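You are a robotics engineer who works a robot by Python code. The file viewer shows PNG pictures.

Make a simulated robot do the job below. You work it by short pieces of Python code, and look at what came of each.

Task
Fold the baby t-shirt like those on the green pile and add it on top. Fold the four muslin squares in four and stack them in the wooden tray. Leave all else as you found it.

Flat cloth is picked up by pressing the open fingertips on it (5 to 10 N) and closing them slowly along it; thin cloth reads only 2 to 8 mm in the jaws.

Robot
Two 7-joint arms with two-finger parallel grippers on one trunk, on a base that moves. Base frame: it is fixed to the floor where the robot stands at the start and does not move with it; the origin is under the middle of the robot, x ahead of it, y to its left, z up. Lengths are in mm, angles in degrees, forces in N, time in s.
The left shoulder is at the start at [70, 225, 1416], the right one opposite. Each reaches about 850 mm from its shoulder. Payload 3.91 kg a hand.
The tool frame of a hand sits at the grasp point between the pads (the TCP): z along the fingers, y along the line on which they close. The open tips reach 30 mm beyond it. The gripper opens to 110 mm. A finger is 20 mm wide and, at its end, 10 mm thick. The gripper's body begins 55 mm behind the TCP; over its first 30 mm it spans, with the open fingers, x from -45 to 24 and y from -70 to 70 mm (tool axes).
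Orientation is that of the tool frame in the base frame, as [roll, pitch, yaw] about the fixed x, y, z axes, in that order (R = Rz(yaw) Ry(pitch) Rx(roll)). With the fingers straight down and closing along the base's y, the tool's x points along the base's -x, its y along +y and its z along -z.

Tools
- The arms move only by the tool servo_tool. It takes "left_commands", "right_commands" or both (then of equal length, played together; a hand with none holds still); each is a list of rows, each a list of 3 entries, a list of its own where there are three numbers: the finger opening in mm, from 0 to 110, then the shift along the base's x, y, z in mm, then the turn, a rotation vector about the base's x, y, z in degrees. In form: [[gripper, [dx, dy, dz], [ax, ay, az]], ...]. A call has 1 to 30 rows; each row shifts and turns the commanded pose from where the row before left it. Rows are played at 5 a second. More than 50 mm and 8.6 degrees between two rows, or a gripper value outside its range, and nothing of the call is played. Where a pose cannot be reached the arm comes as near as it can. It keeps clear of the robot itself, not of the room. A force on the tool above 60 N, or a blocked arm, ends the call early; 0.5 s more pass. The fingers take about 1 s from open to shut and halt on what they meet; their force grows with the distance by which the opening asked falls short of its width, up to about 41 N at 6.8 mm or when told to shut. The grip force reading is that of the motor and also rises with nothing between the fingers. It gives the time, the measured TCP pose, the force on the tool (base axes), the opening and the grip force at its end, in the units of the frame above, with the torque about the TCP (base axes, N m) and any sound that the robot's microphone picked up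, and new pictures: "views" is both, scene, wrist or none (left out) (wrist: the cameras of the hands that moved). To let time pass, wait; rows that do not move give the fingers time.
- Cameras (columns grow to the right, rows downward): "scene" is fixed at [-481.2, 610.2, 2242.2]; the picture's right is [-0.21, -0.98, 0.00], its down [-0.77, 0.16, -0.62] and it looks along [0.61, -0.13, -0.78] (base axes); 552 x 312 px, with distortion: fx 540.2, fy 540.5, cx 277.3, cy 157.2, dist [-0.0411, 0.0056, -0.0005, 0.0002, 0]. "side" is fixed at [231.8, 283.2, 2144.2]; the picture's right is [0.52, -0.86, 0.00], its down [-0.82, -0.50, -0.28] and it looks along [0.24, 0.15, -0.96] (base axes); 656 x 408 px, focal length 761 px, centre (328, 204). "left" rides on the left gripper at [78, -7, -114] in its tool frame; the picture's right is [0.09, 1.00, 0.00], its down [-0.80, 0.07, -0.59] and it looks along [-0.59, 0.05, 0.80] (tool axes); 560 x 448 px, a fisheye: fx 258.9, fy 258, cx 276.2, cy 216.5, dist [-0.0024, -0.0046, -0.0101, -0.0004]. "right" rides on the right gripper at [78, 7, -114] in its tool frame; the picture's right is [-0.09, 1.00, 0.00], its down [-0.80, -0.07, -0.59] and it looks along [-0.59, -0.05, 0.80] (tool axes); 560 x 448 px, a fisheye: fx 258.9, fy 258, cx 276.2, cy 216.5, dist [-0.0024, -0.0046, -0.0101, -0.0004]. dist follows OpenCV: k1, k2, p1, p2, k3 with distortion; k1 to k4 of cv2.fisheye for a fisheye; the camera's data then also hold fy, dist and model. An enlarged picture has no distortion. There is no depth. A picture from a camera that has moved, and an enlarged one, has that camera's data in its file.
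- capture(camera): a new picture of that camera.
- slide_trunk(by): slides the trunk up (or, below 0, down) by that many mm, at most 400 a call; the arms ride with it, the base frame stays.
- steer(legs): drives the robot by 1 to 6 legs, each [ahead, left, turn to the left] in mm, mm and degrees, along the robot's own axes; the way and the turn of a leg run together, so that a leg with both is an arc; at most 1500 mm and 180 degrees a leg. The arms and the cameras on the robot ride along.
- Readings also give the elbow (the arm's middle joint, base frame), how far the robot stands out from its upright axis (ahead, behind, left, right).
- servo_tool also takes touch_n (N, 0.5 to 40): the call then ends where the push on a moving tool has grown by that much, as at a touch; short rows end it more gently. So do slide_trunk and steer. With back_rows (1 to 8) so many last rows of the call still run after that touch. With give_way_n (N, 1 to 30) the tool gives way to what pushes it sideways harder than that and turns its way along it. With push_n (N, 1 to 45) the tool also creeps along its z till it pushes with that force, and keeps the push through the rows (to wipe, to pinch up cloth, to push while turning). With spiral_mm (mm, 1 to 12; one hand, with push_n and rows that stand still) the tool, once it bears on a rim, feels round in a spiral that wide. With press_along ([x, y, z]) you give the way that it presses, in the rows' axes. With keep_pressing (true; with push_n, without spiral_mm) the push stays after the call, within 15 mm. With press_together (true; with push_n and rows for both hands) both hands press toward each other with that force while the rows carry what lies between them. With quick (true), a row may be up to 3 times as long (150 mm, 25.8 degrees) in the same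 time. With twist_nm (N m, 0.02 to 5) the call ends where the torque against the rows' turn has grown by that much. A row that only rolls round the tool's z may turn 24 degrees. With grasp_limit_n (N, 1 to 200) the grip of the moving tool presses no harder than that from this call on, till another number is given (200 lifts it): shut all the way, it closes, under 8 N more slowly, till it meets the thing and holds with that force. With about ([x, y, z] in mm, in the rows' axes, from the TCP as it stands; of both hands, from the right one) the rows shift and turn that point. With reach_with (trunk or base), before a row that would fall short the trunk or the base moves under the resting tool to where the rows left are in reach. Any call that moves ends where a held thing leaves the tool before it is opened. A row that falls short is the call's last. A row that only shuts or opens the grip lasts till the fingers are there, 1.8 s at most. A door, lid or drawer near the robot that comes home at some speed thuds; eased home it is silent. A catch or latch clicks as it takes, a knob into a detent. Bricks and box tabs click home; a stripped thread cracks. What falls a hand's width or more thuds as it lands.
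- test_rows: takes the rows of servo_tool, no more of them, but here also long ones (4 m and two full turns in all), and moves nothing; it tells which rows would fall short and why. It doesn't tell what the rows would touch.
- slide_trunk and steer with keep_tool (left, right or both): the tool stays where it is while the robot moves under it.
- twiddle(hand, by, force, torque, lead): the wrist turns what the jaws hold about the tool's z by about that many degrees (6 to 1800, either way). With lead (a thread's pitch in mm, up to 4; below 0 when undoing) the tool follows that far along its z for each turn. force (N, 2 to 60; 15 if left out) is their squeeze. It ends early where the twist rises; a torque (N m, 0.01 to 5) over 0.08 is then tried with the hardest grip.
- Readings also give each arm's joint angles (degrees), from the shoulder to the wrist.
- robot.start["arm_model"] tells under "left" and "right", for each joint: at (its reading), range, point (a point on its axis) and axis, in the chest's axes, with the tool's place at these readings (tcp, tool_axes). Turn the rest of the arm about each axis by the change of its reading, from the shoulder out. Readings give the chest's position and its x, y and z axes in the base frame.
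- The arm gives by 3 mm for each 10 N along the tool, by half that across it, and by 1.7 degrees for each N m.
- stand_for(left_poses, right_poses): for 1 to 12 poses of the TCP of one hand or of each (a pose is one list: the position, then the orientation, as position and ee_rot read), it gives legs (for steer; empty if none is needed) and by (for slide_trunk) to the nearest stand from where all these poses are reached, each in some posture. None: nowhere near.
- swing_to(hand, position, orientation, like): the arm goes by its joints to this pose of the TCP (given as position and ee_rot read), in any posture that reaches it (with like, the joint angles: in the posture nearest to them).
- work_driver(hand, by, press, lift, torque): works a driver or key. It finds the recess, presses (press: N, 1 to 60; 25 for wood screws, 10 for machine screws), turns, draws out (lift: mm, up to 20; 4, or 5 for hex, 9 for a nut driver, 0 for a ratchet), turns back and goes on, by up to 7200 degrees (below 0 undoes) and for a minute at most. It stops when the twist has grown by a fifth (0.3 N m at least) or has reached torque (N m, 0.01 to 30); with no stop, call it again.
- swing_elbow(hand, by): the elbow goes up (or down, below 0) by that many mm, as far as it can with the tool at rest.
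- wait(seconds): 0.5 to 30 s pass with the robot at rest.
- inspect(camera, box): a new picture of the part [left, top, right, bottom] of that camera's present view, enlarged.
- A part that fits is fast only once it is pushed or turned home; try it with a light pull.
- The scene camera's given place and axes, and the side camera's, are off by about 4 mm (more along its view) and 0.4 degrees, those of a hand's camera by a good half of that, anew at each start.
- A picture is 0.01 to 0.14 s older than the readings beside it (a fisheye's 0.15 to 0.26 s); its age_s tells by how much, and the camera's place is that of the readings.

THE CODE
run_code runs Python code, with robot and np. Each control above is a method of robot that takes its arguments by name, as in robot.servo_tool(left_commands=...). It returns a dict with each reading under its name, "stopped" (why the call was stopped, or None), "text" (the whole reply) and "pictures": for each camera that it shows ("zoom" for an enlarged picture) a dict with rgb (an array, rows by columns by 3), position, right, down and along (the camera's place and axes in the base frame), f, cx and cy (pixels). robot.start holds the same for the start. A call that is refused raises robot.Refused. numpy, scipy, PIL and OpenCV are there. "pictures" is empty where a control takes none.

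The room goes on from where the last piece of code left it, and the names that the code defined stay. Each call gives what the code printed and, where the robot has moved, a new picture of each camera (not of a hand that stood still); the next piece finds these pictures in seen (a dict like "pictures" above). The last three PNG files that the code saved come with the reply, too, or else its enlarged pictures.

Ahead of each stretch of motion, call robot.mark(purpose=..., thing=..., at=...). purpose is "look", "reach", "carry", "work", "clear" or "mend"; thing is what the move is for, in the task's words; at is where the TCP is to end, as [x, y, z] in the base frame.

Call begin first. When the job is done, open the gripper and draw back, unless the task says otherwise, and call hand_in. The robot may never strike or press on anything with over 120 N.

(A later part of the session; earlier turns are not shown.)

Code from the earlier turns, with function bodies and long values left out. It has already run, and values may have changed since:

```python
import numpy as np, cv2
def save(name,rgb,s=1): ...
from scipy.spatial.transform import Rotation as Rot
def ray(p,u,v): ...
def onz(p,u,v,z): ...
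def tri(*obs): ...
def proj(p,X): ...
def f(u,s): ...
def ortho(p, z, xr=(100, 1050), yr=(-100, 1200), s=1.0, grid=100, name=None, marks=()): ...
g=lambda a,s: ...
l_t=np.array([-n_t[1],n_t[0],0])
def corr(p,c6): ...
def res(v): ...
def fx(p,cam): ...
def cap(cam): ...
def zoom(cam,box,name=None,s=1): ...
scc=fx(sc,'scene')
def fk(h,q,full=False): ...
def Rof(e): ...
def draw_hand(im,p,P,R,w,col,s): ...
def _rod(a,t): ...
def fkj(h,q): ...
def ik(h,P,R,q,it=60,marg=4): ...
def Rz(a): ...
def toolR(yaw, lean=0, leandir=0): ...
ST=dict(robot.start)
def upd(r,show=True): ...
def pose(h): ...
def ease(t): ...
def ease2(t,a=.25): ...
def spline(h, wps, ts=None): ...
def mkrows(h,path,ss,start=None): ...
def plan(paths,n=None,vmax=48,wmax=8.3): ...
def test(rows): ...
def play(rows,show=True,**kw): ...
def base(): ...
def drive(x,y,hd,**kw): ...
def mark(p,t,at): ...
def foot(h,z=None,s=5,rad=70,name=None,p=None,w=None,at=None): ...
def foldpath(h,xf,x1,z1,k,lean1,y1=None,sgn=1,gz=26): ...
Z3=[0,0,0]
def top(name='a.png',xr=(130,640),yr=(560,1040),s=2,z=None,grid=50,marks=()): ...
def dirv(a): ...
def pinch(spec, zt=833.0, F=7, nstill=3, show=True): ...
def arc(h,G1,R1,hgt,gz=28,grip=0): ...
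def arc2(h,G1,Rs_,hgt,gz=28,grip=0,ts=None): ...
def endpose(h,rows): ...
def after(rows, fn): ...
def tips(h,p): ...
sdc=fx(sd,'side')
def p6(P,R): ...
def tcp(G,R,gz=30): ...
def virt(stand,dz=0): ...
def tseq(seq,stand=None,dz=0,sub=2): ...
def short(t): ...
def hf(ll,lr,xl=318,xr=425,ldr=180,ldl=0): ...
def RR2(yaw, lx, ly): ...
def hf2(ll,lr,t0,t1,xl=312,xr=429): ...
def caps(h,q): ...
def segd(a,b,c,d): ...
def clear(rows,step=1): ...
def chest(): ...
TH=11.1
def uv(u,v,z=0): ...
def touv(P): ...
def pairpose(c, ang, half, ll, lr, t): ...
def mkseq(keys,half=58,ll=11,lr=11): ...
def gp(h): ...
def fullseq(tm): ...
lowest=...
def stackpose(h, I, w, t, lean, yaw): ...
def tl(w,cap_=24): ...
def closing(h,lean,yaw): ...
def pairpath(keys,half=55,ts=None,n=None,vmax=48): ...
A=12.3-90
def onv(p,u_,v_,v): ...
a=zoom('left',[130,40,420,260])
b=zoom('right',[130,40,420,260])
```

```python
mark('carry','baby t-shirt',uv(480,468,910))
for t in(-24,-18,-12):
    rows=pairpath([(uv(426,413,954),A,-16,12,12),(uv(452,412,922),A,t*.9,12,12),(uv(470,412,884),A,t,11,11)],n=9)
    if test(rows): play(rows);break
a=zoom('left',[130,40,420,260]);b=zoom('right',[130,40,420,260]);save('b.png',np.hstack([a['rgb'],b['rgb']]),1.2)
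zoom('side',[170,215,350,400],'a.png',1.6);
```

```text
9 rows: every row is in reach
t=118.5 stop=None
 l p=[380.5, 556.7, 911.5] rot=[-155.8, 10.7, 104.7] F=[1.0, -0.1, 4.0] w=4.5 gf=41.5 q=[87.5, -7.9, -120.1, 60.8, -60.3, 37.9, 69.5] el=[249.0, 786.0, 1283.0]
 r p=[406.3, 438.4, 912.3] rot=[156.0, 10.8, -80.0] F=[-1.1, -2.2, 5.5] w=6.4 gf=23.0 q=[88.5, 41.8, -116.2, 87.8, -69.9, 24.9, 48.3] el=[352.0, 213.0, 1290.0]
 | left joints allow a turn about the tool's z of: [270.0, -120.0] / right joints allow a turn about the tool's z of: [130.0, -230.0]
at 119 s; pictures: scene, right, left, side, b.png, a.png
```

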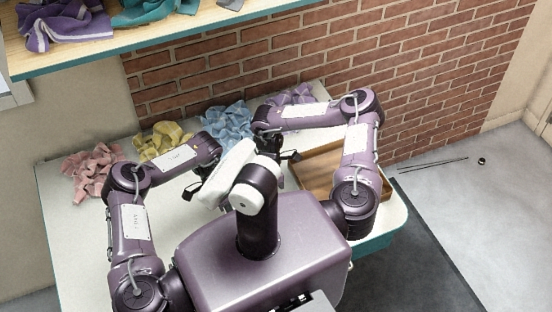

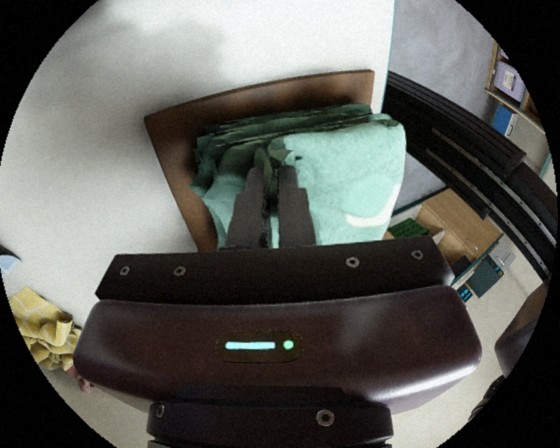

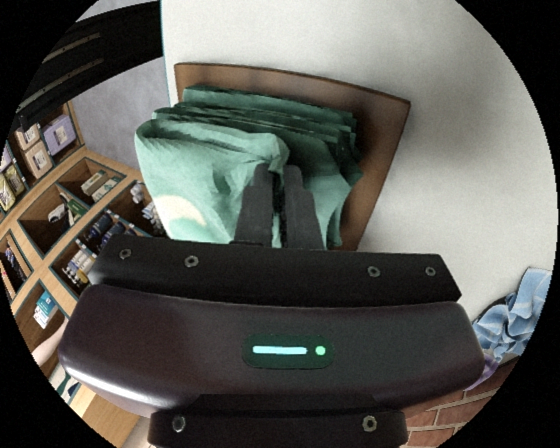

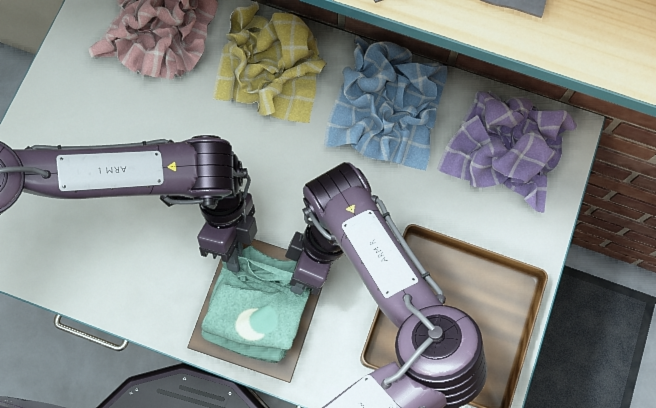

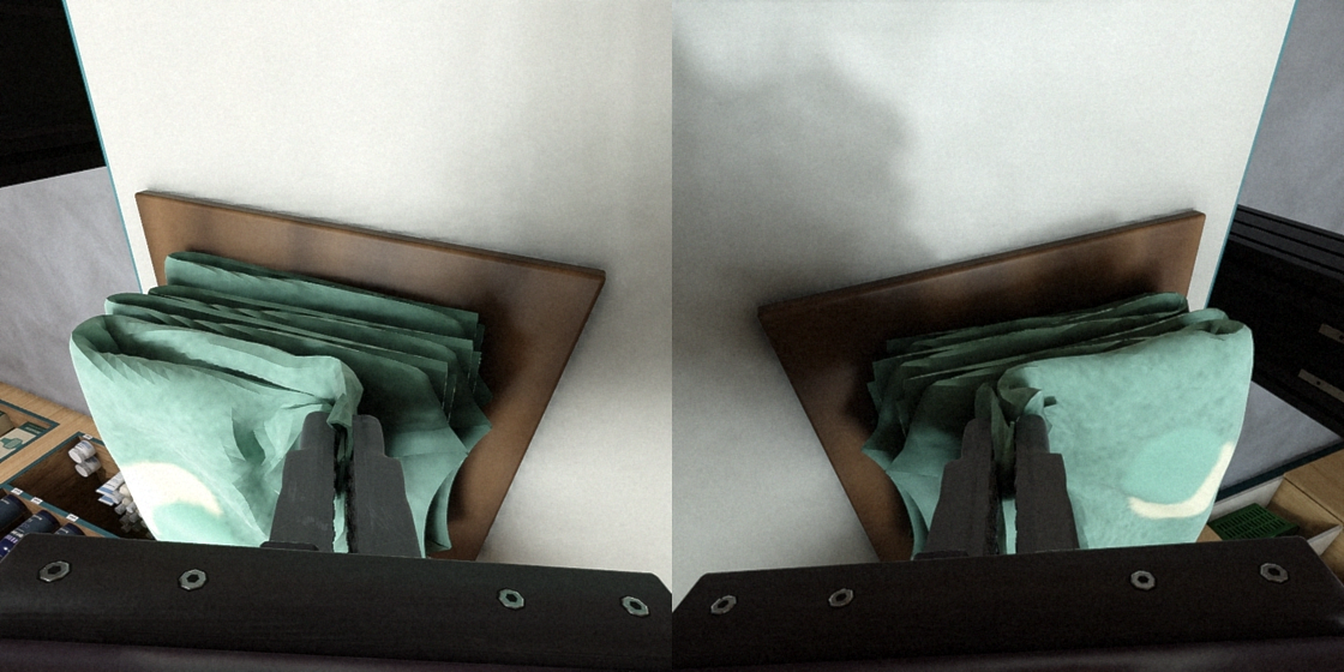

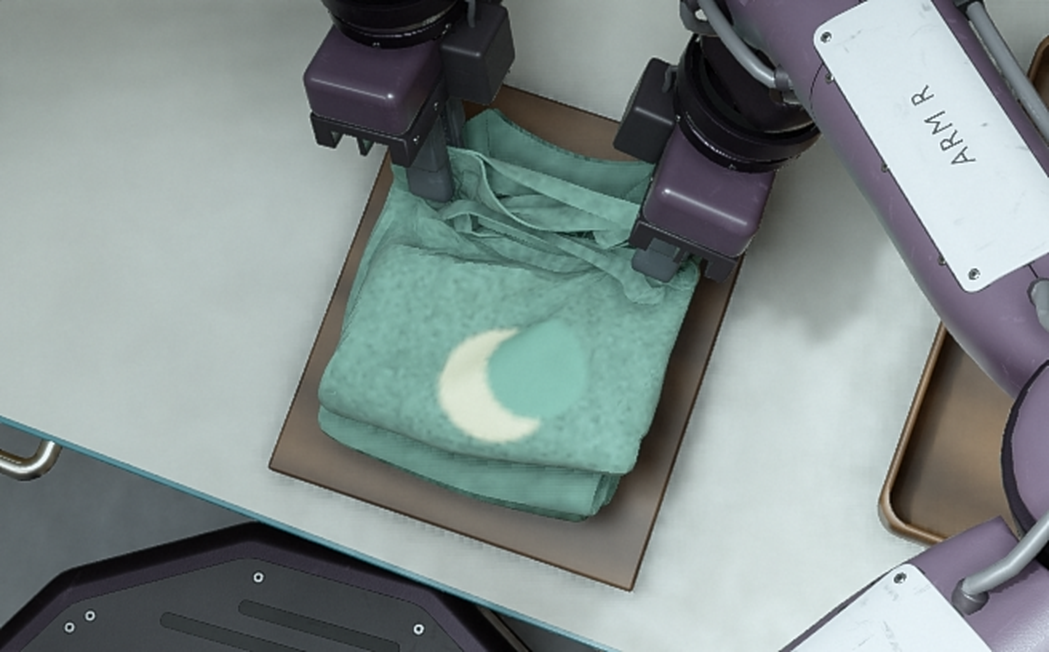

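```python
mark('clear','baby t-shirt',uv(520,520,990))
d=dirv(12.3)
rl=[[9,[0,0,2],Z3],[15,list(2*d),Z3],[16,list(8*d),Z3],[16,list(10*d),Z3],[16,list(10*d+[0,0,1]),Z3],[18,list(10*d+[0,0,6]),Z3]]
RLu=toolR(-79,5,180+11);RRu=toolR(101,5,180+11)
rows=after({'left':rl,'right':rl},lambda:plan({'left':spline('left',[(uv(530,490,950),None,20),(uv(520,540,1000),RLu,22)]),'right':spline('right',[(uv(530,335,950),None,20),(uv(520,285,1000),RRu,22)])},vmax=35))
if test(rows): play(rows)
a=zoom('left',[130,40,420,260]);b=zoom('right',[130,40,420,260]);save('b.png',np.hstack([a['rgb'],b['rgb']]),1.2)
zoom('side',[170,215,350,400],'a.png',1.6);
```

```text
11 rows: every row is in reach
t=122.5 stop=None
 l p=[406.6, 630.2, 999.2] rot=[-174.8, -0.1, 100.8] F=[1.3, 1.0, 1.2] w=20.5 gf=0.0 q=[105.1, 0.9, -118.7, 81.6, -65.2, 23.7, 75.6] el=[235.0, 829.0, 1374.0]
 r p=[455.4, 379.7, 998.4] rot=[174.5, 0.1, -78.9] F=[-1.0, -0.3, -1.4] w=21.4 gf=0.0 q=[107.3, 52.9, -120.8, 103.3, -74.5, 10.5, 52.9] el=[319.0, 160.0, 1353.0]
 | left joints allow a turn about the tool's z of: [270.0, -100.0] / right joints allow a turn about the tool's z of: [120.0, -230.0]
at 122 s; pictures: scene, right, left, side, b.png, a.png
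```

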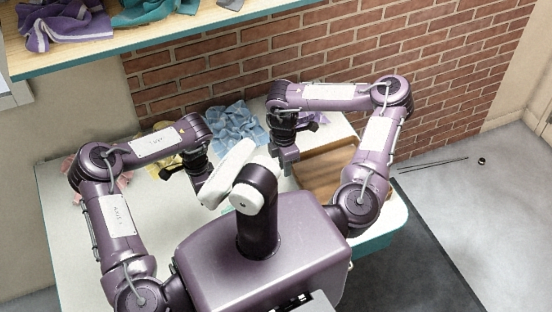

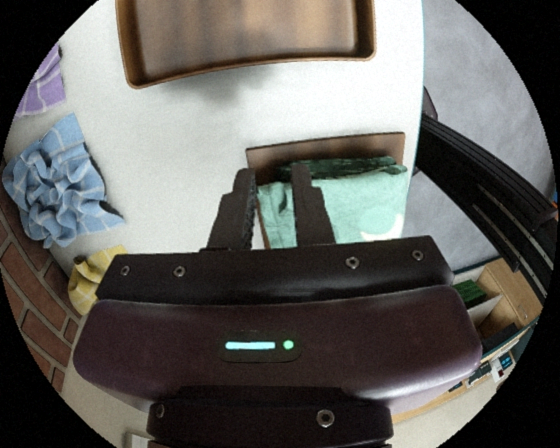

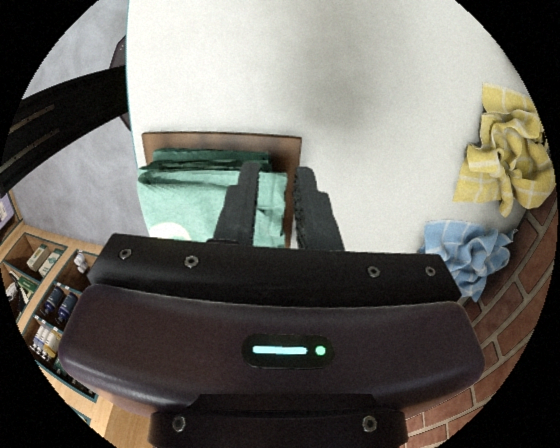

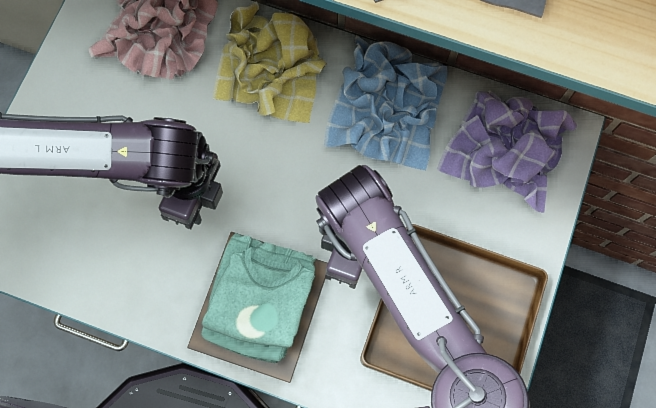

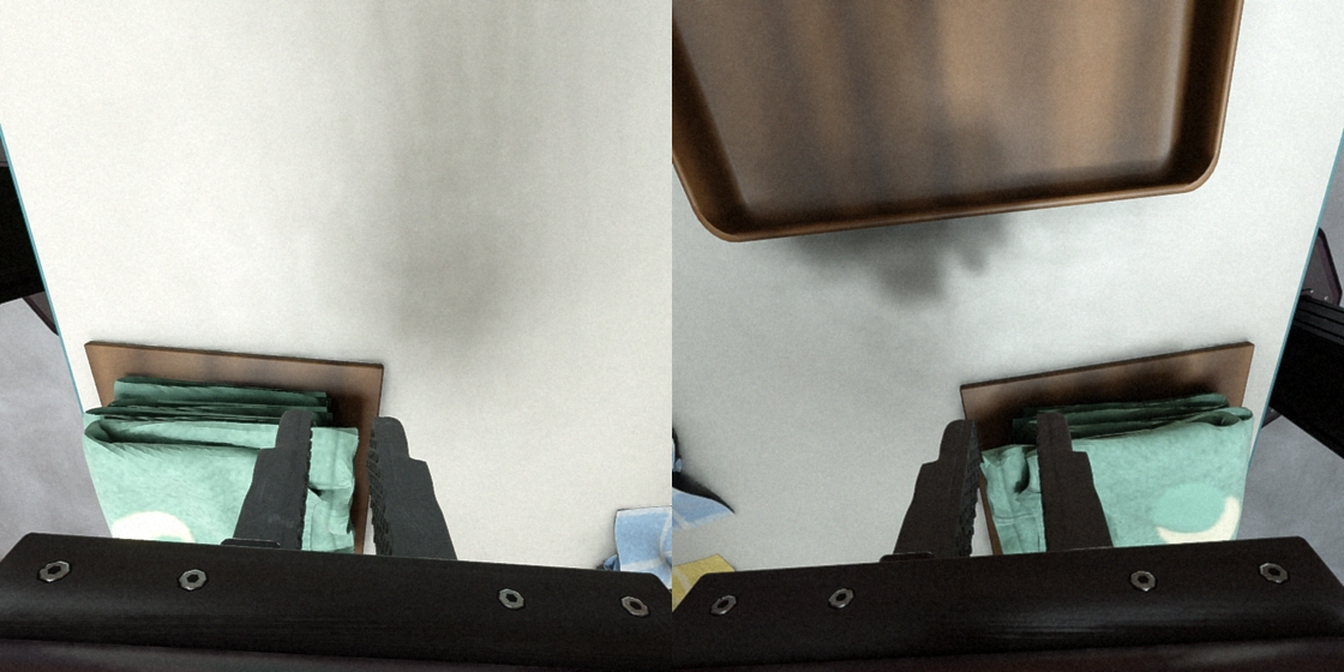

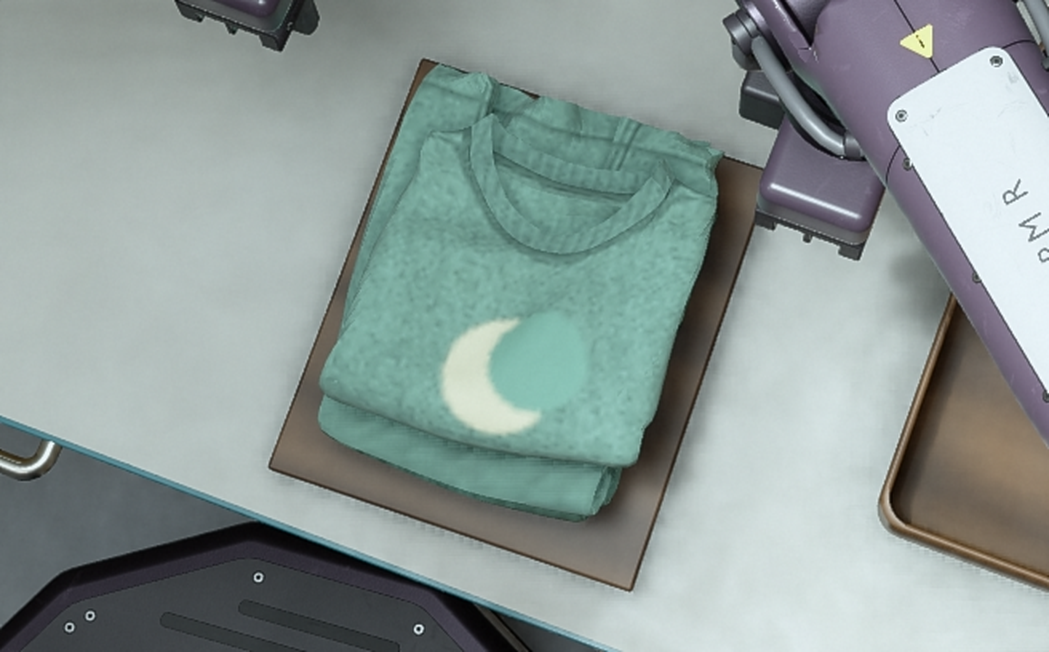

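```python
ZT=801.5
def orthoT(p,z,ur,vr,s=2,grid=50,name=None,marks=()):
    q=dict(p);Rr=Rz(-TH)
    for k in('position','right','down','along'): q[k]=Rr@np.array(p[k])
    return ortho(q,z,ur,vr,s,grid,name,marks)
def topT(ur,vr,z=None,s=2,grid=50,name='a.png',marks=(),cam='side'):
    z=z or ZT+1;ref={'side':sdc,'scene':scc}[cam];H,W=ref['rgb'].shape[:2]
    c=np.array([uv(u,v,z) for u in ur for v in vr]);px=proj(ref,c)
    lo=np.clip(px.min(0),0,[W,H]);hi=np.clip(px.max(0),0,[W,H])
    p=zoom(cam,[lo[0],lo[1],hi[0],hi[1]]);im=orthoT(p,z,ur,vr,s,grid,name,marks);return p,im
p1,_=topT((310,560),(310,530),z=882,s=3.5,grid=20,name='a.png')
p2,_=topT((730,990),(430,730),s=3.6,grid=20,name='b.png')
orthoT(cap('right'),843,(360,700),(40,330),3,20,'c.png');
```

```text
at 122 s; pictures: a.png, b.png, c.png
```

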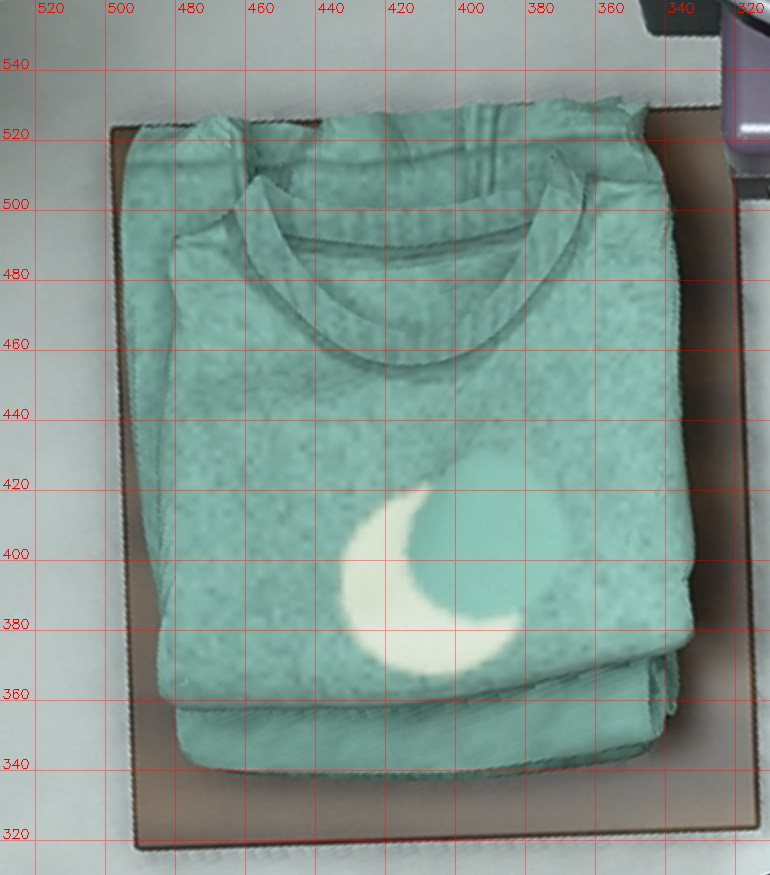

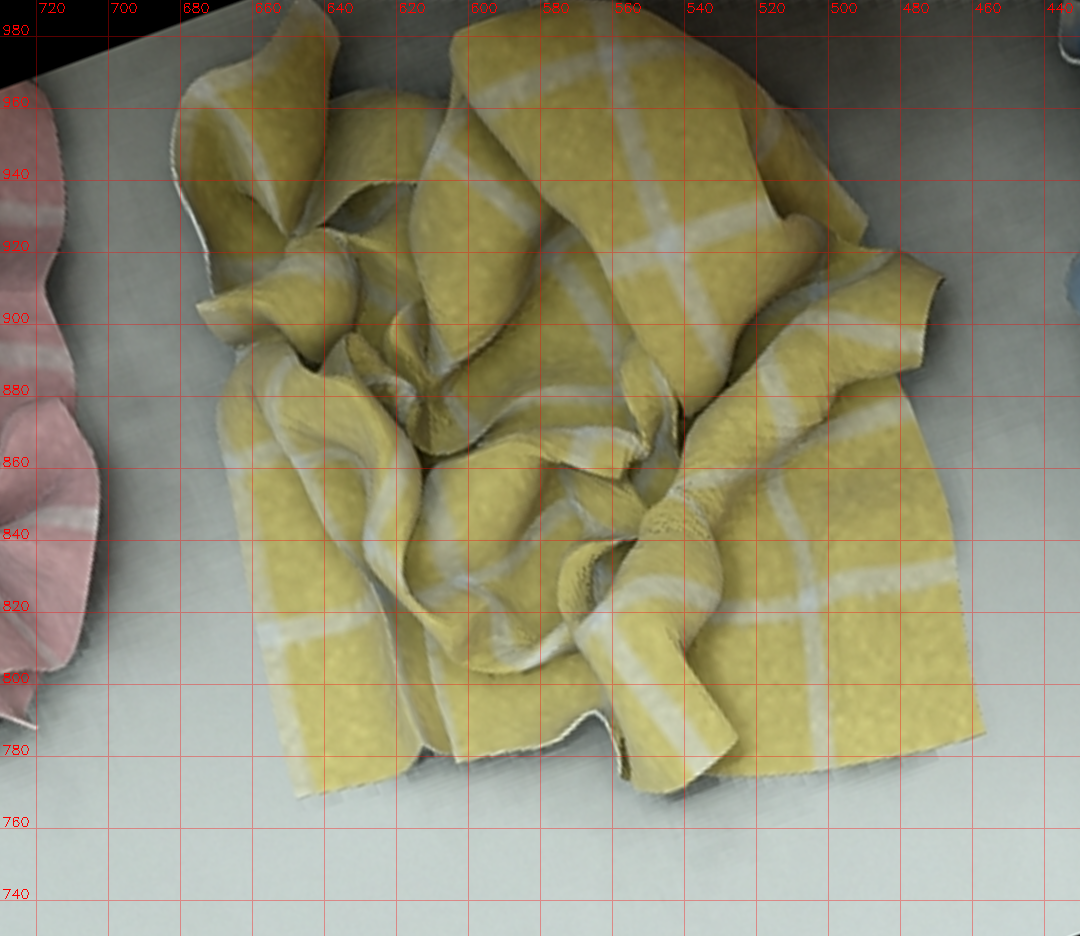

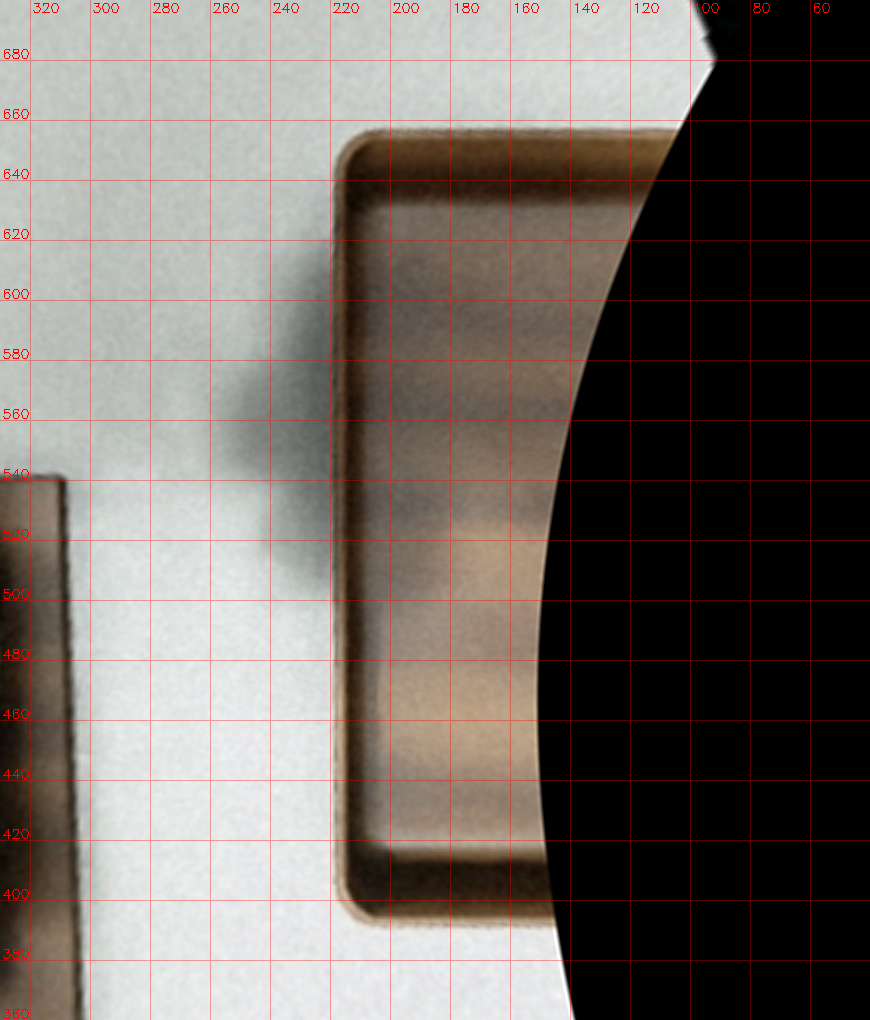

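```python
def shelfd(cs):
    best=1e9
    for nm,a,b,r in cs:
        for t in np.linspace(0,1,6):
            p=touv(a+(b-a)*t);d=np.hypot(max(690-p[0],0),max(1385-p[2],0))-r;best=min(best,d)
    return round(best)
def clear(rows,verbose=True):
    pc,Rc=chest();q={h:np.array(ST[h+'_joint angles']) for h in('left','right')};cur={h:pose(h) for h in q};best=(1e9,);n=len(next(iter(rows.values())));err=0;sh=1e9;low=1e9
    for i in range(n):
        for h in rows:
            P,R=cur[h];r=rows[h][i];cur[h]=(P+np.array(r[1]),Rot.from_rotvec(np.radians(r[2])).as_matrix()@R)
            q[h],e,_=ik(h,Rc.T@(cur[h][0]-pc),Rc.T@cur[h][1],q[h],marg=0);err=max(err,e)
        cl,cr=caps('left',q['left']),caps('right',q['right']);sh=min(sh,shelfd(cl+cr));low=min([low]+[min(c[1][2],c[2][2])-c[3] for c in cl[:4]+cr[:4]])
        for a in cl:
            for b in cr:
                d=segd(a[1],a[2],b[1],b[2])-a[3]-b[3]
                if d<best[0]:best=(round(d),i+1,a[0],b[0])
    if verbose:print('arms',best,'shelf',sh,'lowest link',round(low),'ik err',round(err,3))
    return best[0],sh
def driveT(u,v,hd=TH,**kw):
    p=uv(u,v);return drive(p[0],p[1],hd,**kw)
def HR(h,a=0,t=0,lean=0):
    # jaws close along counter heading a; t: tips swung away from the robot; lean: tips swung inward
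    return Rz(TH+a-90)@(RR2(0,lean,t) if h=='left' else RR2(180,-lean,t))
def cornerG(h,c,a,inn=18,side=13):
    eu=np.array([np.cos(np.radians(a)),np.sin(np.radians(a))]);ev=np.array([-eu[1],eu[0]])
    return np.array(c,float)+inn*eu+(-side if h=='left' else side)*ev
cL=cornerG('left',(769,647),13);cR=cornerG('right',(786,457),13);print(cL,cR)
mark('reach','yellow muslin square',uv(*cL,855))
driveT(190,560)
RL=HR('left',13);RR=HR('right',13)
rows=plan({'left':spline('left',[(tcp(uv(cL[0]-18,cL[1],880),RL),RL,24),(tcp(uv(*cL,826),RL),RL,24)]),'right':spline('right',[(tcp(uv(cR[0]-25,cR[1]-20,885),RR),RR,24),(tcp(uv(*cR,826),RR),RR,24)])})
c=clear(rows)
if test(rows) and c[1]>30: play(rows)
save('a.png',np.hstack([foot('left'),foot('right')]))
```

```text
[789.46302487 638.38230814] [800.61429746 473.71592982]
t=124.7 stop=None
 l p=[547.4, 657.2, 998.5] rot=[-174.8, -0.1, 96.1] F=[1.0, -0.1, 0.8] w=20.5 gf=0.0 q=[105.1, 1.0, -118.6, 81.9, -65.2, 23.6, 75.7] el=[393.0, 869.0, 1374.0]
 r p=[576.3, 403.5, 998.2] rot=[174.4, 0.1, -83.6] F=[0.3, -0.3, 0.4] w=21.4 gf=0.0 q=[107.3, 53.0, -120.8, 103.3, -74.6, 10.5, 53.0] el=[422.0, 195.0, 1353.0]
[ 79.2 591.6  11.3]
arms (11, 10, 'j5', 'j5') shelf 55 lowest link 998 ik err 0.002
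10 rows: every row is in reach
t=127.9 stop=None
 l p=[651.9, 778.2, 856.3] rot=[-179.9, -0.1, 114.2] F=[1.9, 0.1, 1.7] w=23.4 gf=0.2 q=[82.3, -1.5, -126.7, 41.5, -58.2, 20.5, 64.4] el=[398.0, 859.0, 1253.0]
 r p=[693.5, 618.5, 856.7] rot=[-180.0, 0.0, -65.9] F=[-0.6, -1.0, -1.0] w=24.3 gf=0.1 q=[81.8, -0.3, -126.7, 39.2, -58.5, 21.3, 35.6] el=[478.0, 458.0, 1250.0]
 | left joints allow a turn about the tool's z of: [250.0, -140.0] / right joints allow a turn about the tool's z of: [170.0, -220.0]
at 128 s; pictures: scene, right, left, side, a.png
```

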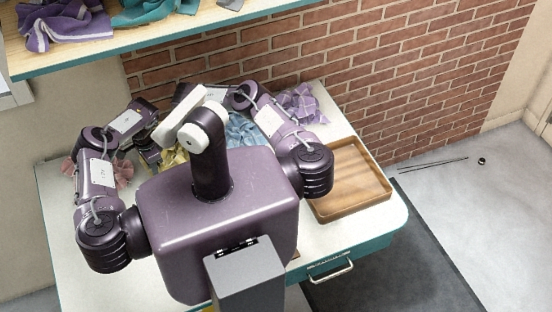

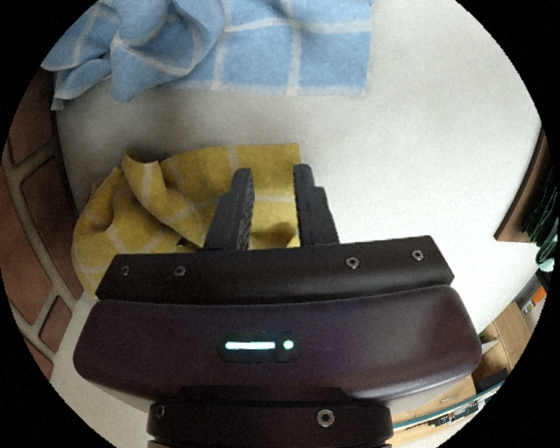

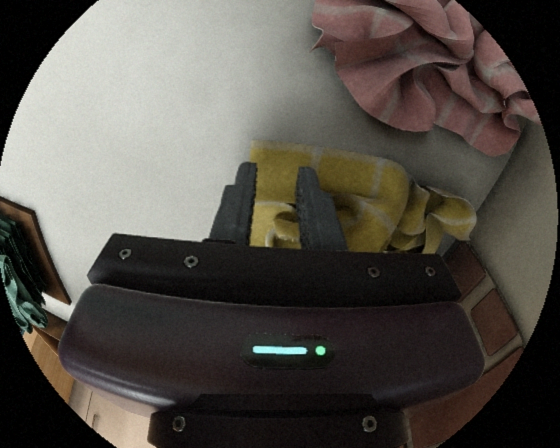

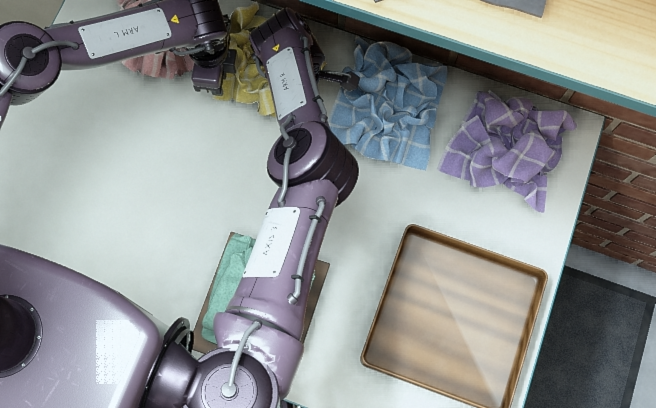

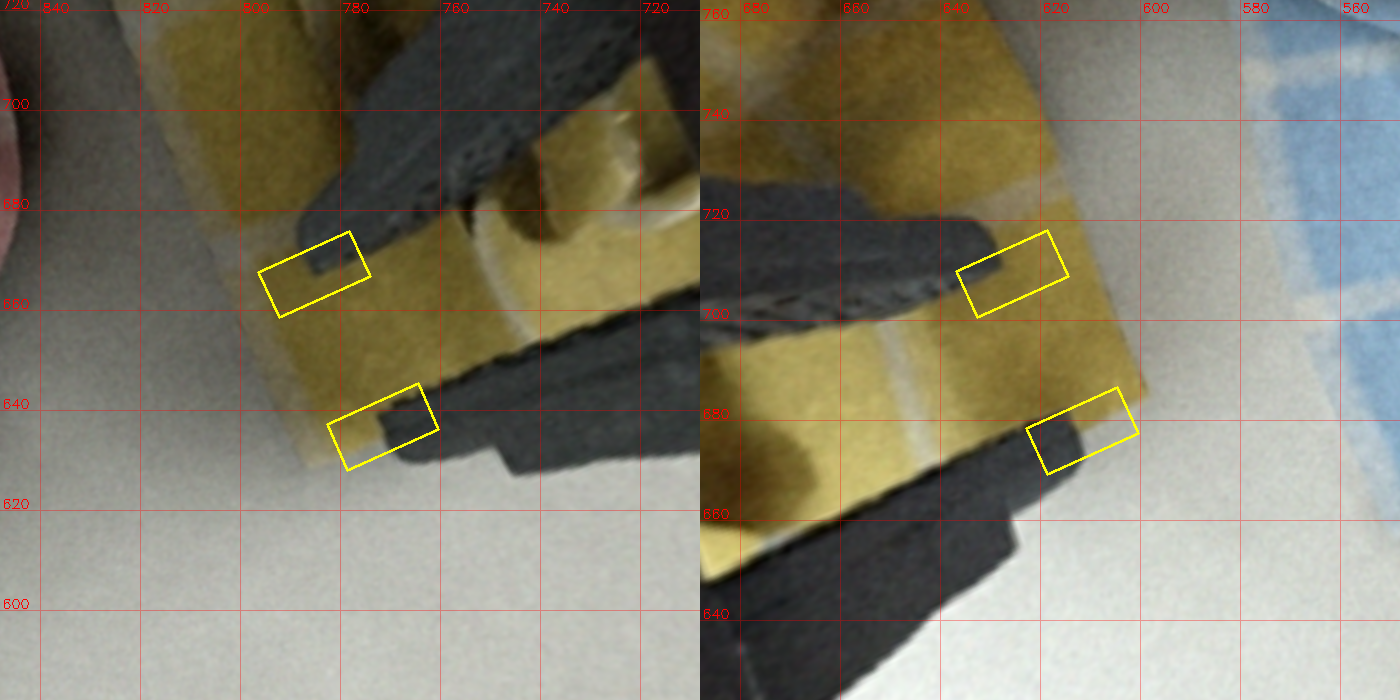

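```python
mark('reach','yellow muslin square',uv(*cL,832))
PL=pose('left')[0]+3*dirv(114);PR=pose('right')[0]+1*dirv(24)
r=pinch({'left':(PL[:2],(0,0)),'right':(PR[:2],(0,0))},zt=831.5,nstill=3)
print(lowest('left'),lowest('right'))
a=zoom('left',[190,100,360,260]);b=zoom('right',[190,100,360,260]);save('b.png',np.hstack([a['rgb'],b['rgb']]),1.2)
```

```text
t=132.6 stop=None
 l p=[651.0, 780.8, 831.0] rot=[-180.0, 0.2, 114.1] F=[1.4, 1.0, 7.0] w=0.0 gf=31.7 q=[77.2, -3.6, -125.3, 33.7, -58.2, 19.6, 59.9] el=[394.0, 846.0, 1227.0]
 r p=[695.6, 619.6, 831.2] rot=[-180.0, -0.1, -65.8] F=[-1.4, -0.9, 6.4] w=0.0 gf=31.8 q=[76.9, -5.0, -130.5, 29.1, -56.4, 25.1, 33.8] el=[465.0, 480.0, 1225.0]
 | left joints allow a turn about the tool's z of: [250.0, -250.0] / right joints allow a turn about the tool's z of: [150.0, -220.0]
[np.float64(801.0), np.float64(801.0)] [np.float64(801.2), np.float64(801.2)]
at 133 s; pictures: scene, right, left, side, b.png
```

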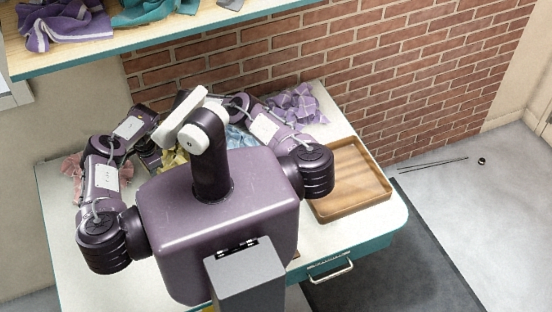

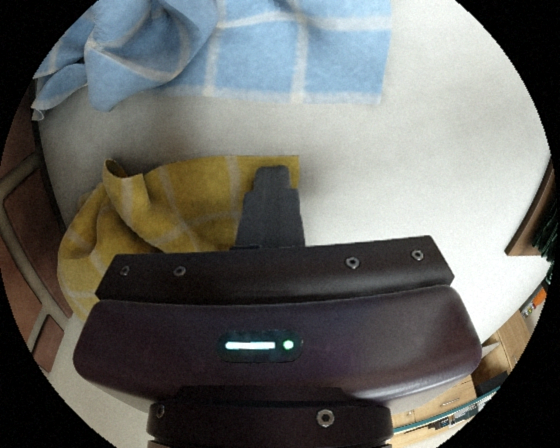

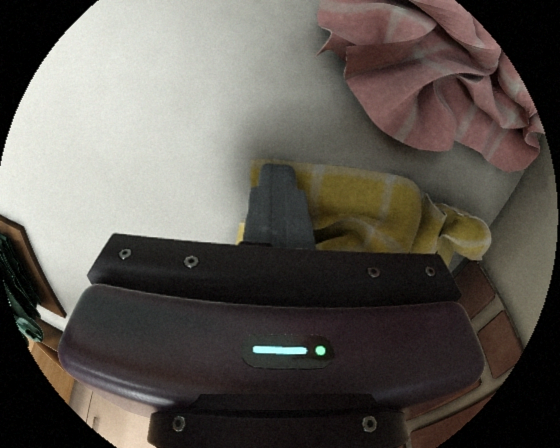

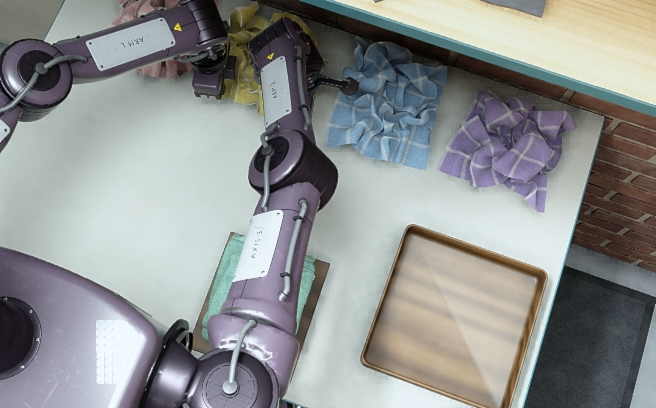

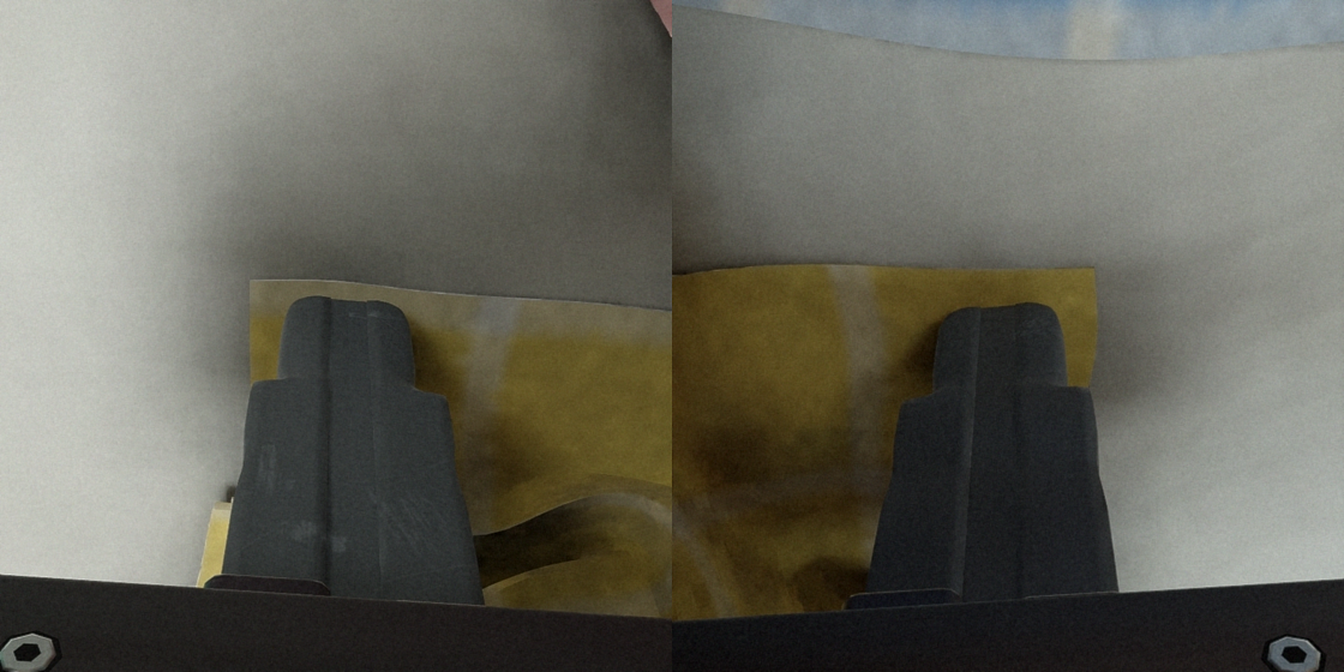

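```python
mark('mend','yellow muslin square',pose('left')[0]+17*dirv(24))
d=dirv(24)
rl=[[14,list(2*d+[0,0,6]),Z3],[30,list(7*d+[0,0,1]),Z3],[46,list(7*d),Z3],[46,list(1*d+[0,0,-3]),Z3],[46,[0,0,-4],Z3]]
play({'left':rl,'right':rl},show=False)
rl=[[46,Z3,Z3]]*3+[[q,Z3,Z3] for q in(43,43,40,40,37,37,34,34)]
play({'left':rl,'right':rl},push_n=9)
print(lowest('left'),lowest('right'))
a=zoom('left',[190,100,360,260]);b=zoom('right',[190,100,360,260]);save('b.png',np.hstack([a['rgb'],b['rgb']]),1.2)
```

```text
t=138.1 stop=None
 l p=[668.8, 787.3, 831.0] rot=[-180.0, 0.2, 114.0] F=[-0.3, -0.3, 8.9] w=33.6 gf=0.7 q=[73.2, -11.7, -135.8, 16.9, -56.8, 32.3, 58.2] el=[388.0, 805.0, 1207.0]
 r p=[710.3, 626.4, 831.3] rot=[180.0, -0.2, -65.7] F=[-0.7, 0.2, 7.8] w=33.3 gf=0.2 q=[73.5, -12.1, -145.3, 16.8, -50.9, 39.7, 39.0] el=[447.0, 509.0, 1206.0]
 | left joints allow a turn about the tool's z of: [240.0, -110.0] / right joints allow a turn about the tool's z of: [130.0, -210.0]
[np.float64(801.0), np.float64(801.0)] [np.float64(801.3), np.float64(801.3)]
at 138 s; pictures: scene, right, left, side, b.png
```

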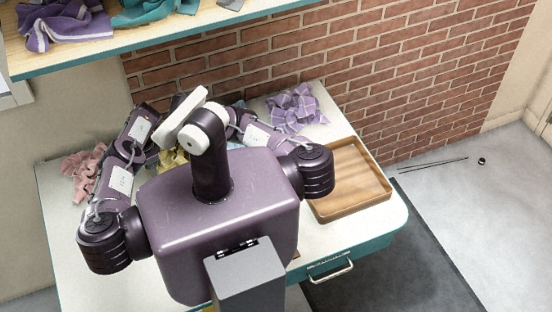

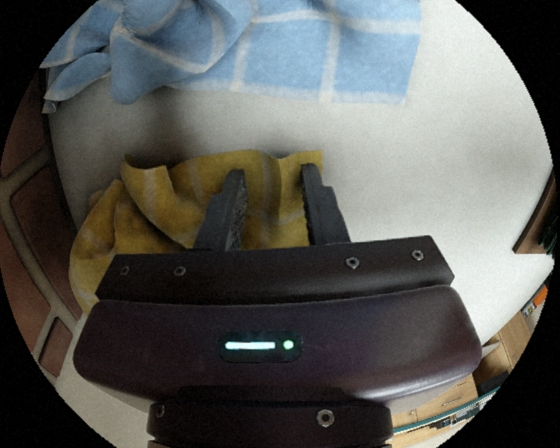

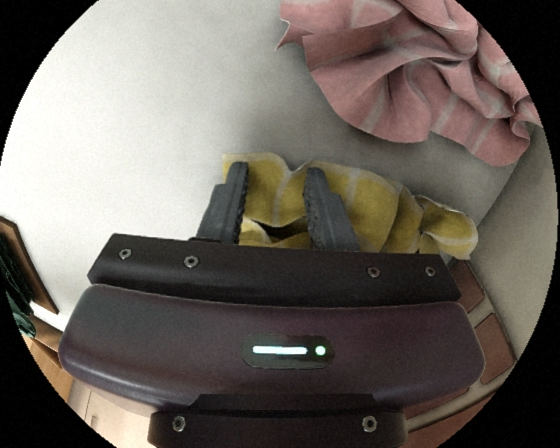

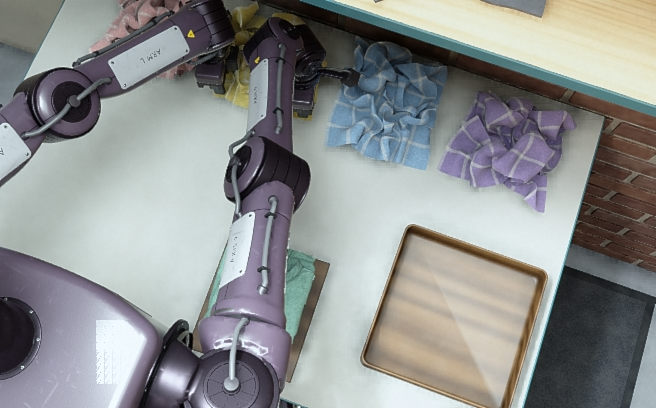

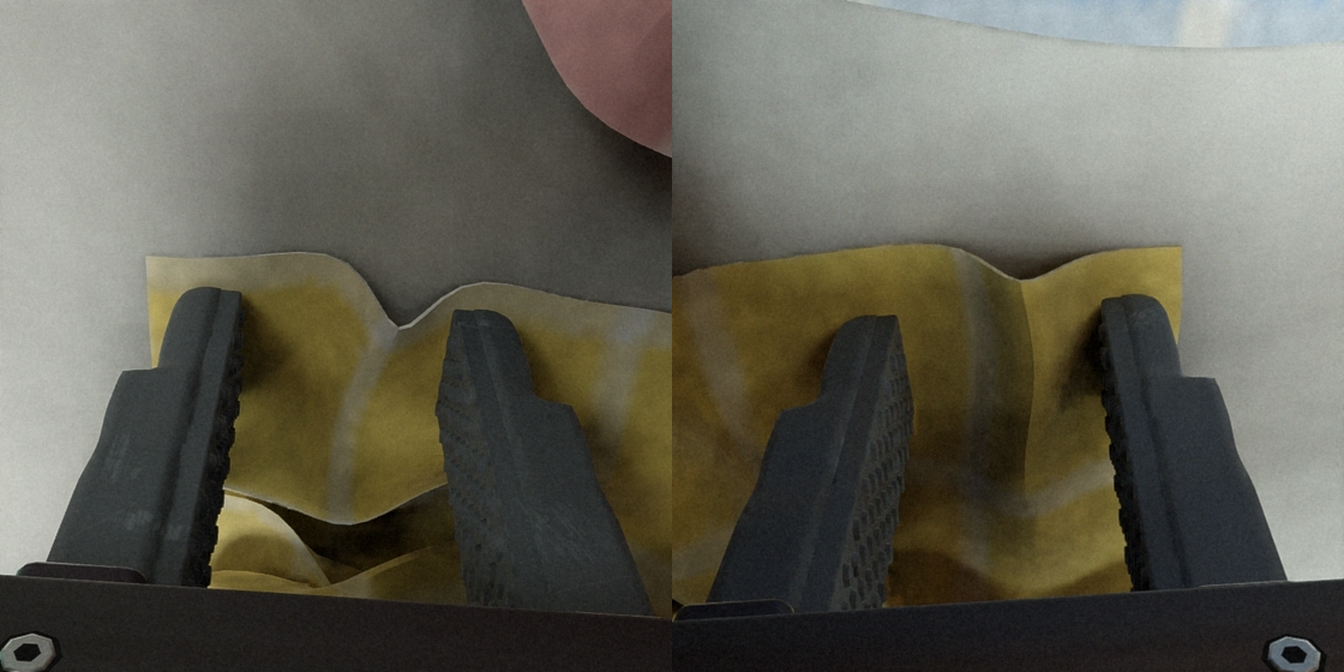

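```python
mark('reach','yellow muslin square',pose('left')[0])
rl=[[q,Z3,Z3] for q in(30,26,22,18,14,10,5,0,0,0)]
play({'left':rl,'right':rl},push_n=8)
a=zoom('left',[190,100,360,260]);b=zoom('right',[190,100,360,260]);save('b.png',np.hstack([a['rgb'],b['rgb']]),1.2)
print(touv(gp('left')),touv(gp('right')))
```

```text
t=142.7 stop=None
 l p=[668.7, 787.2, 831.0] rot=[-180.0, 0.1, 114.0] F=[1.9, -1.3, 7.8] w=2.2 gf=40.8 q=[73.2, -11.7, -135.7, 16.7, -56.9, 32.3, 58.0] el=[388.0, 805.0, 1206.0]
 r p=[710.2, 626.6, 831.2] rot=[-179.8, 0.0, -65.8] F=[-1.8, -0.6, 8.9] w=1.9 gf=41.5 q=[73.5, -11.9, -144.1, 16.7, -51.5, 38.8, 38.1] el=[447.0, 509.0, 1206.0]
 | left joints allow a turn about the tool's z of: [240.0, -110.0] / right joints allow a turn about the tool's z of: [130.0, -210.0]
[807.8 643.7 801. ] [817.7 478.2 801.2]
at 143 s; pictures: scene, right, left, side, b.png
```

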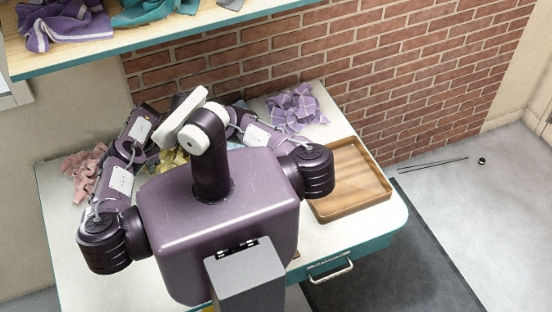

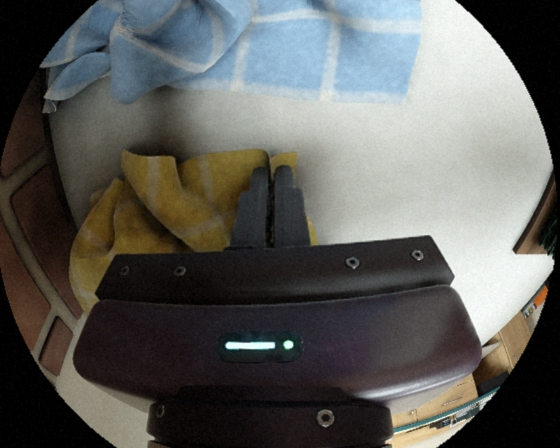

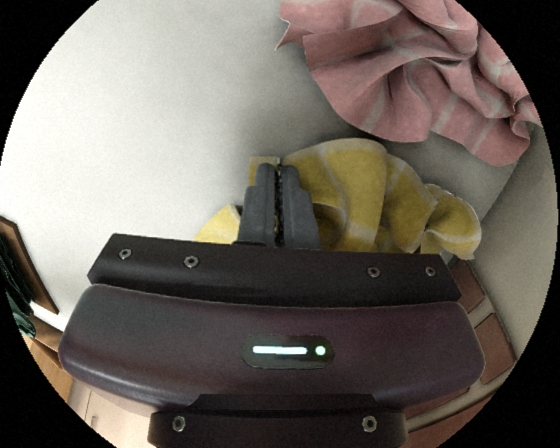

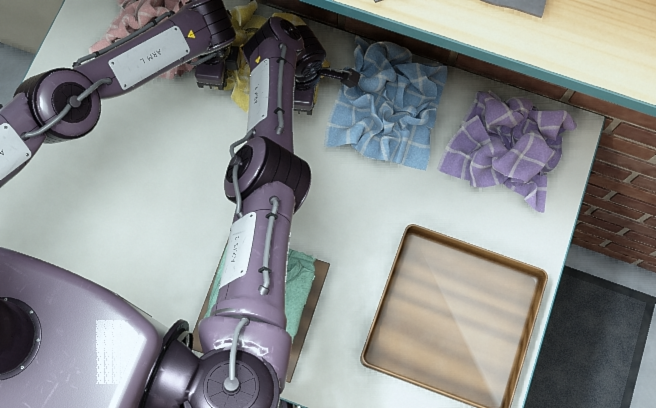

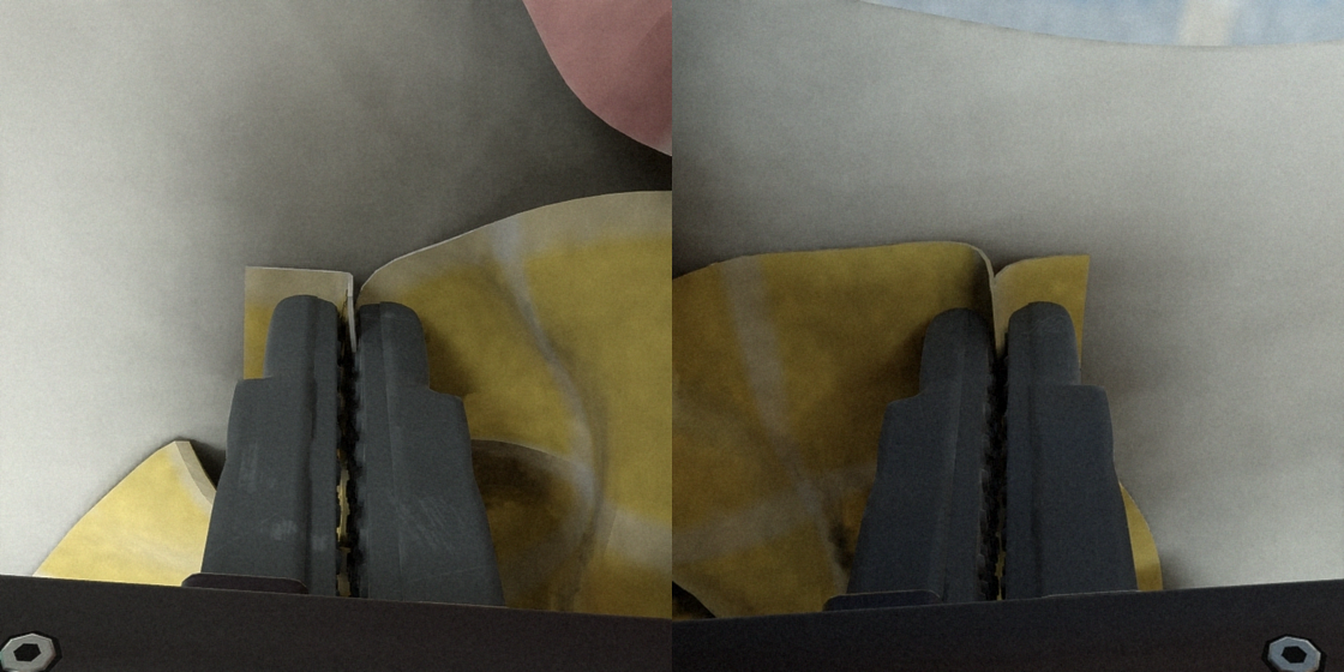

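```python
def pp2(c,half,a=0,t=0,lean=0):
    # c in counter coordinates; the pair's line is turned by a
    ev=np.array([-np.sin(np.radians(a)),np.cos(np.radians(a)),0]);out={}
    for h,s in(('left',1),('right',-1)):
        R=HR(h,a,t,lean);out[h]=(tcp(uv(*(np.array(c,float)+s*half*ev)),R),R)
    return out
def pp(keys,ts=None,n=None,vmax=40,grip=None):
    ps=[pp2(*k) for k in keys]
    if ts is None:
        d=[];prev={h:pose(h) for h in('left','right')}
        for p in ps:
            d.append(max(max(np.linalg.norm(p[h][0]-prev[h][0]),5*np.degrees(Rot.from_matrix(p[h][1]@prev[h][1].T).magnitude())) for h in p));prev=p
        ts=np.cumsum(d)/sum(d)
    return plan({h:spline(h,[(p[h][0],p[h][1],grip) for p in ps],ts) for h in('left','right')},n=n,vmax=vmax)
def go(rows,minshelf=30):
    c=clear(rows)
    if test(rows) and c[1]>minshelf: play(rows);return True
    print('NOT PLAYED');return False
mark('carry','yellow muslin square',uv(600,780,1090))
go(pp([((790,562,860),88,4),((710,585,960),112,0),((600,640,1060),140,0)],vmax=36))
a=cap('left');b=cap('right');save('b.png',np.hstack([a['rgb'],b['rgb']]),1.3)
```

```text
arms (-8, 1, 'j5', 'j5') shelf 25 lowest link 977 ik err 0.002
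15 rows: every row is in reach
NOT PLAYED
at 143 s; pictures: scene, side, b.png
```

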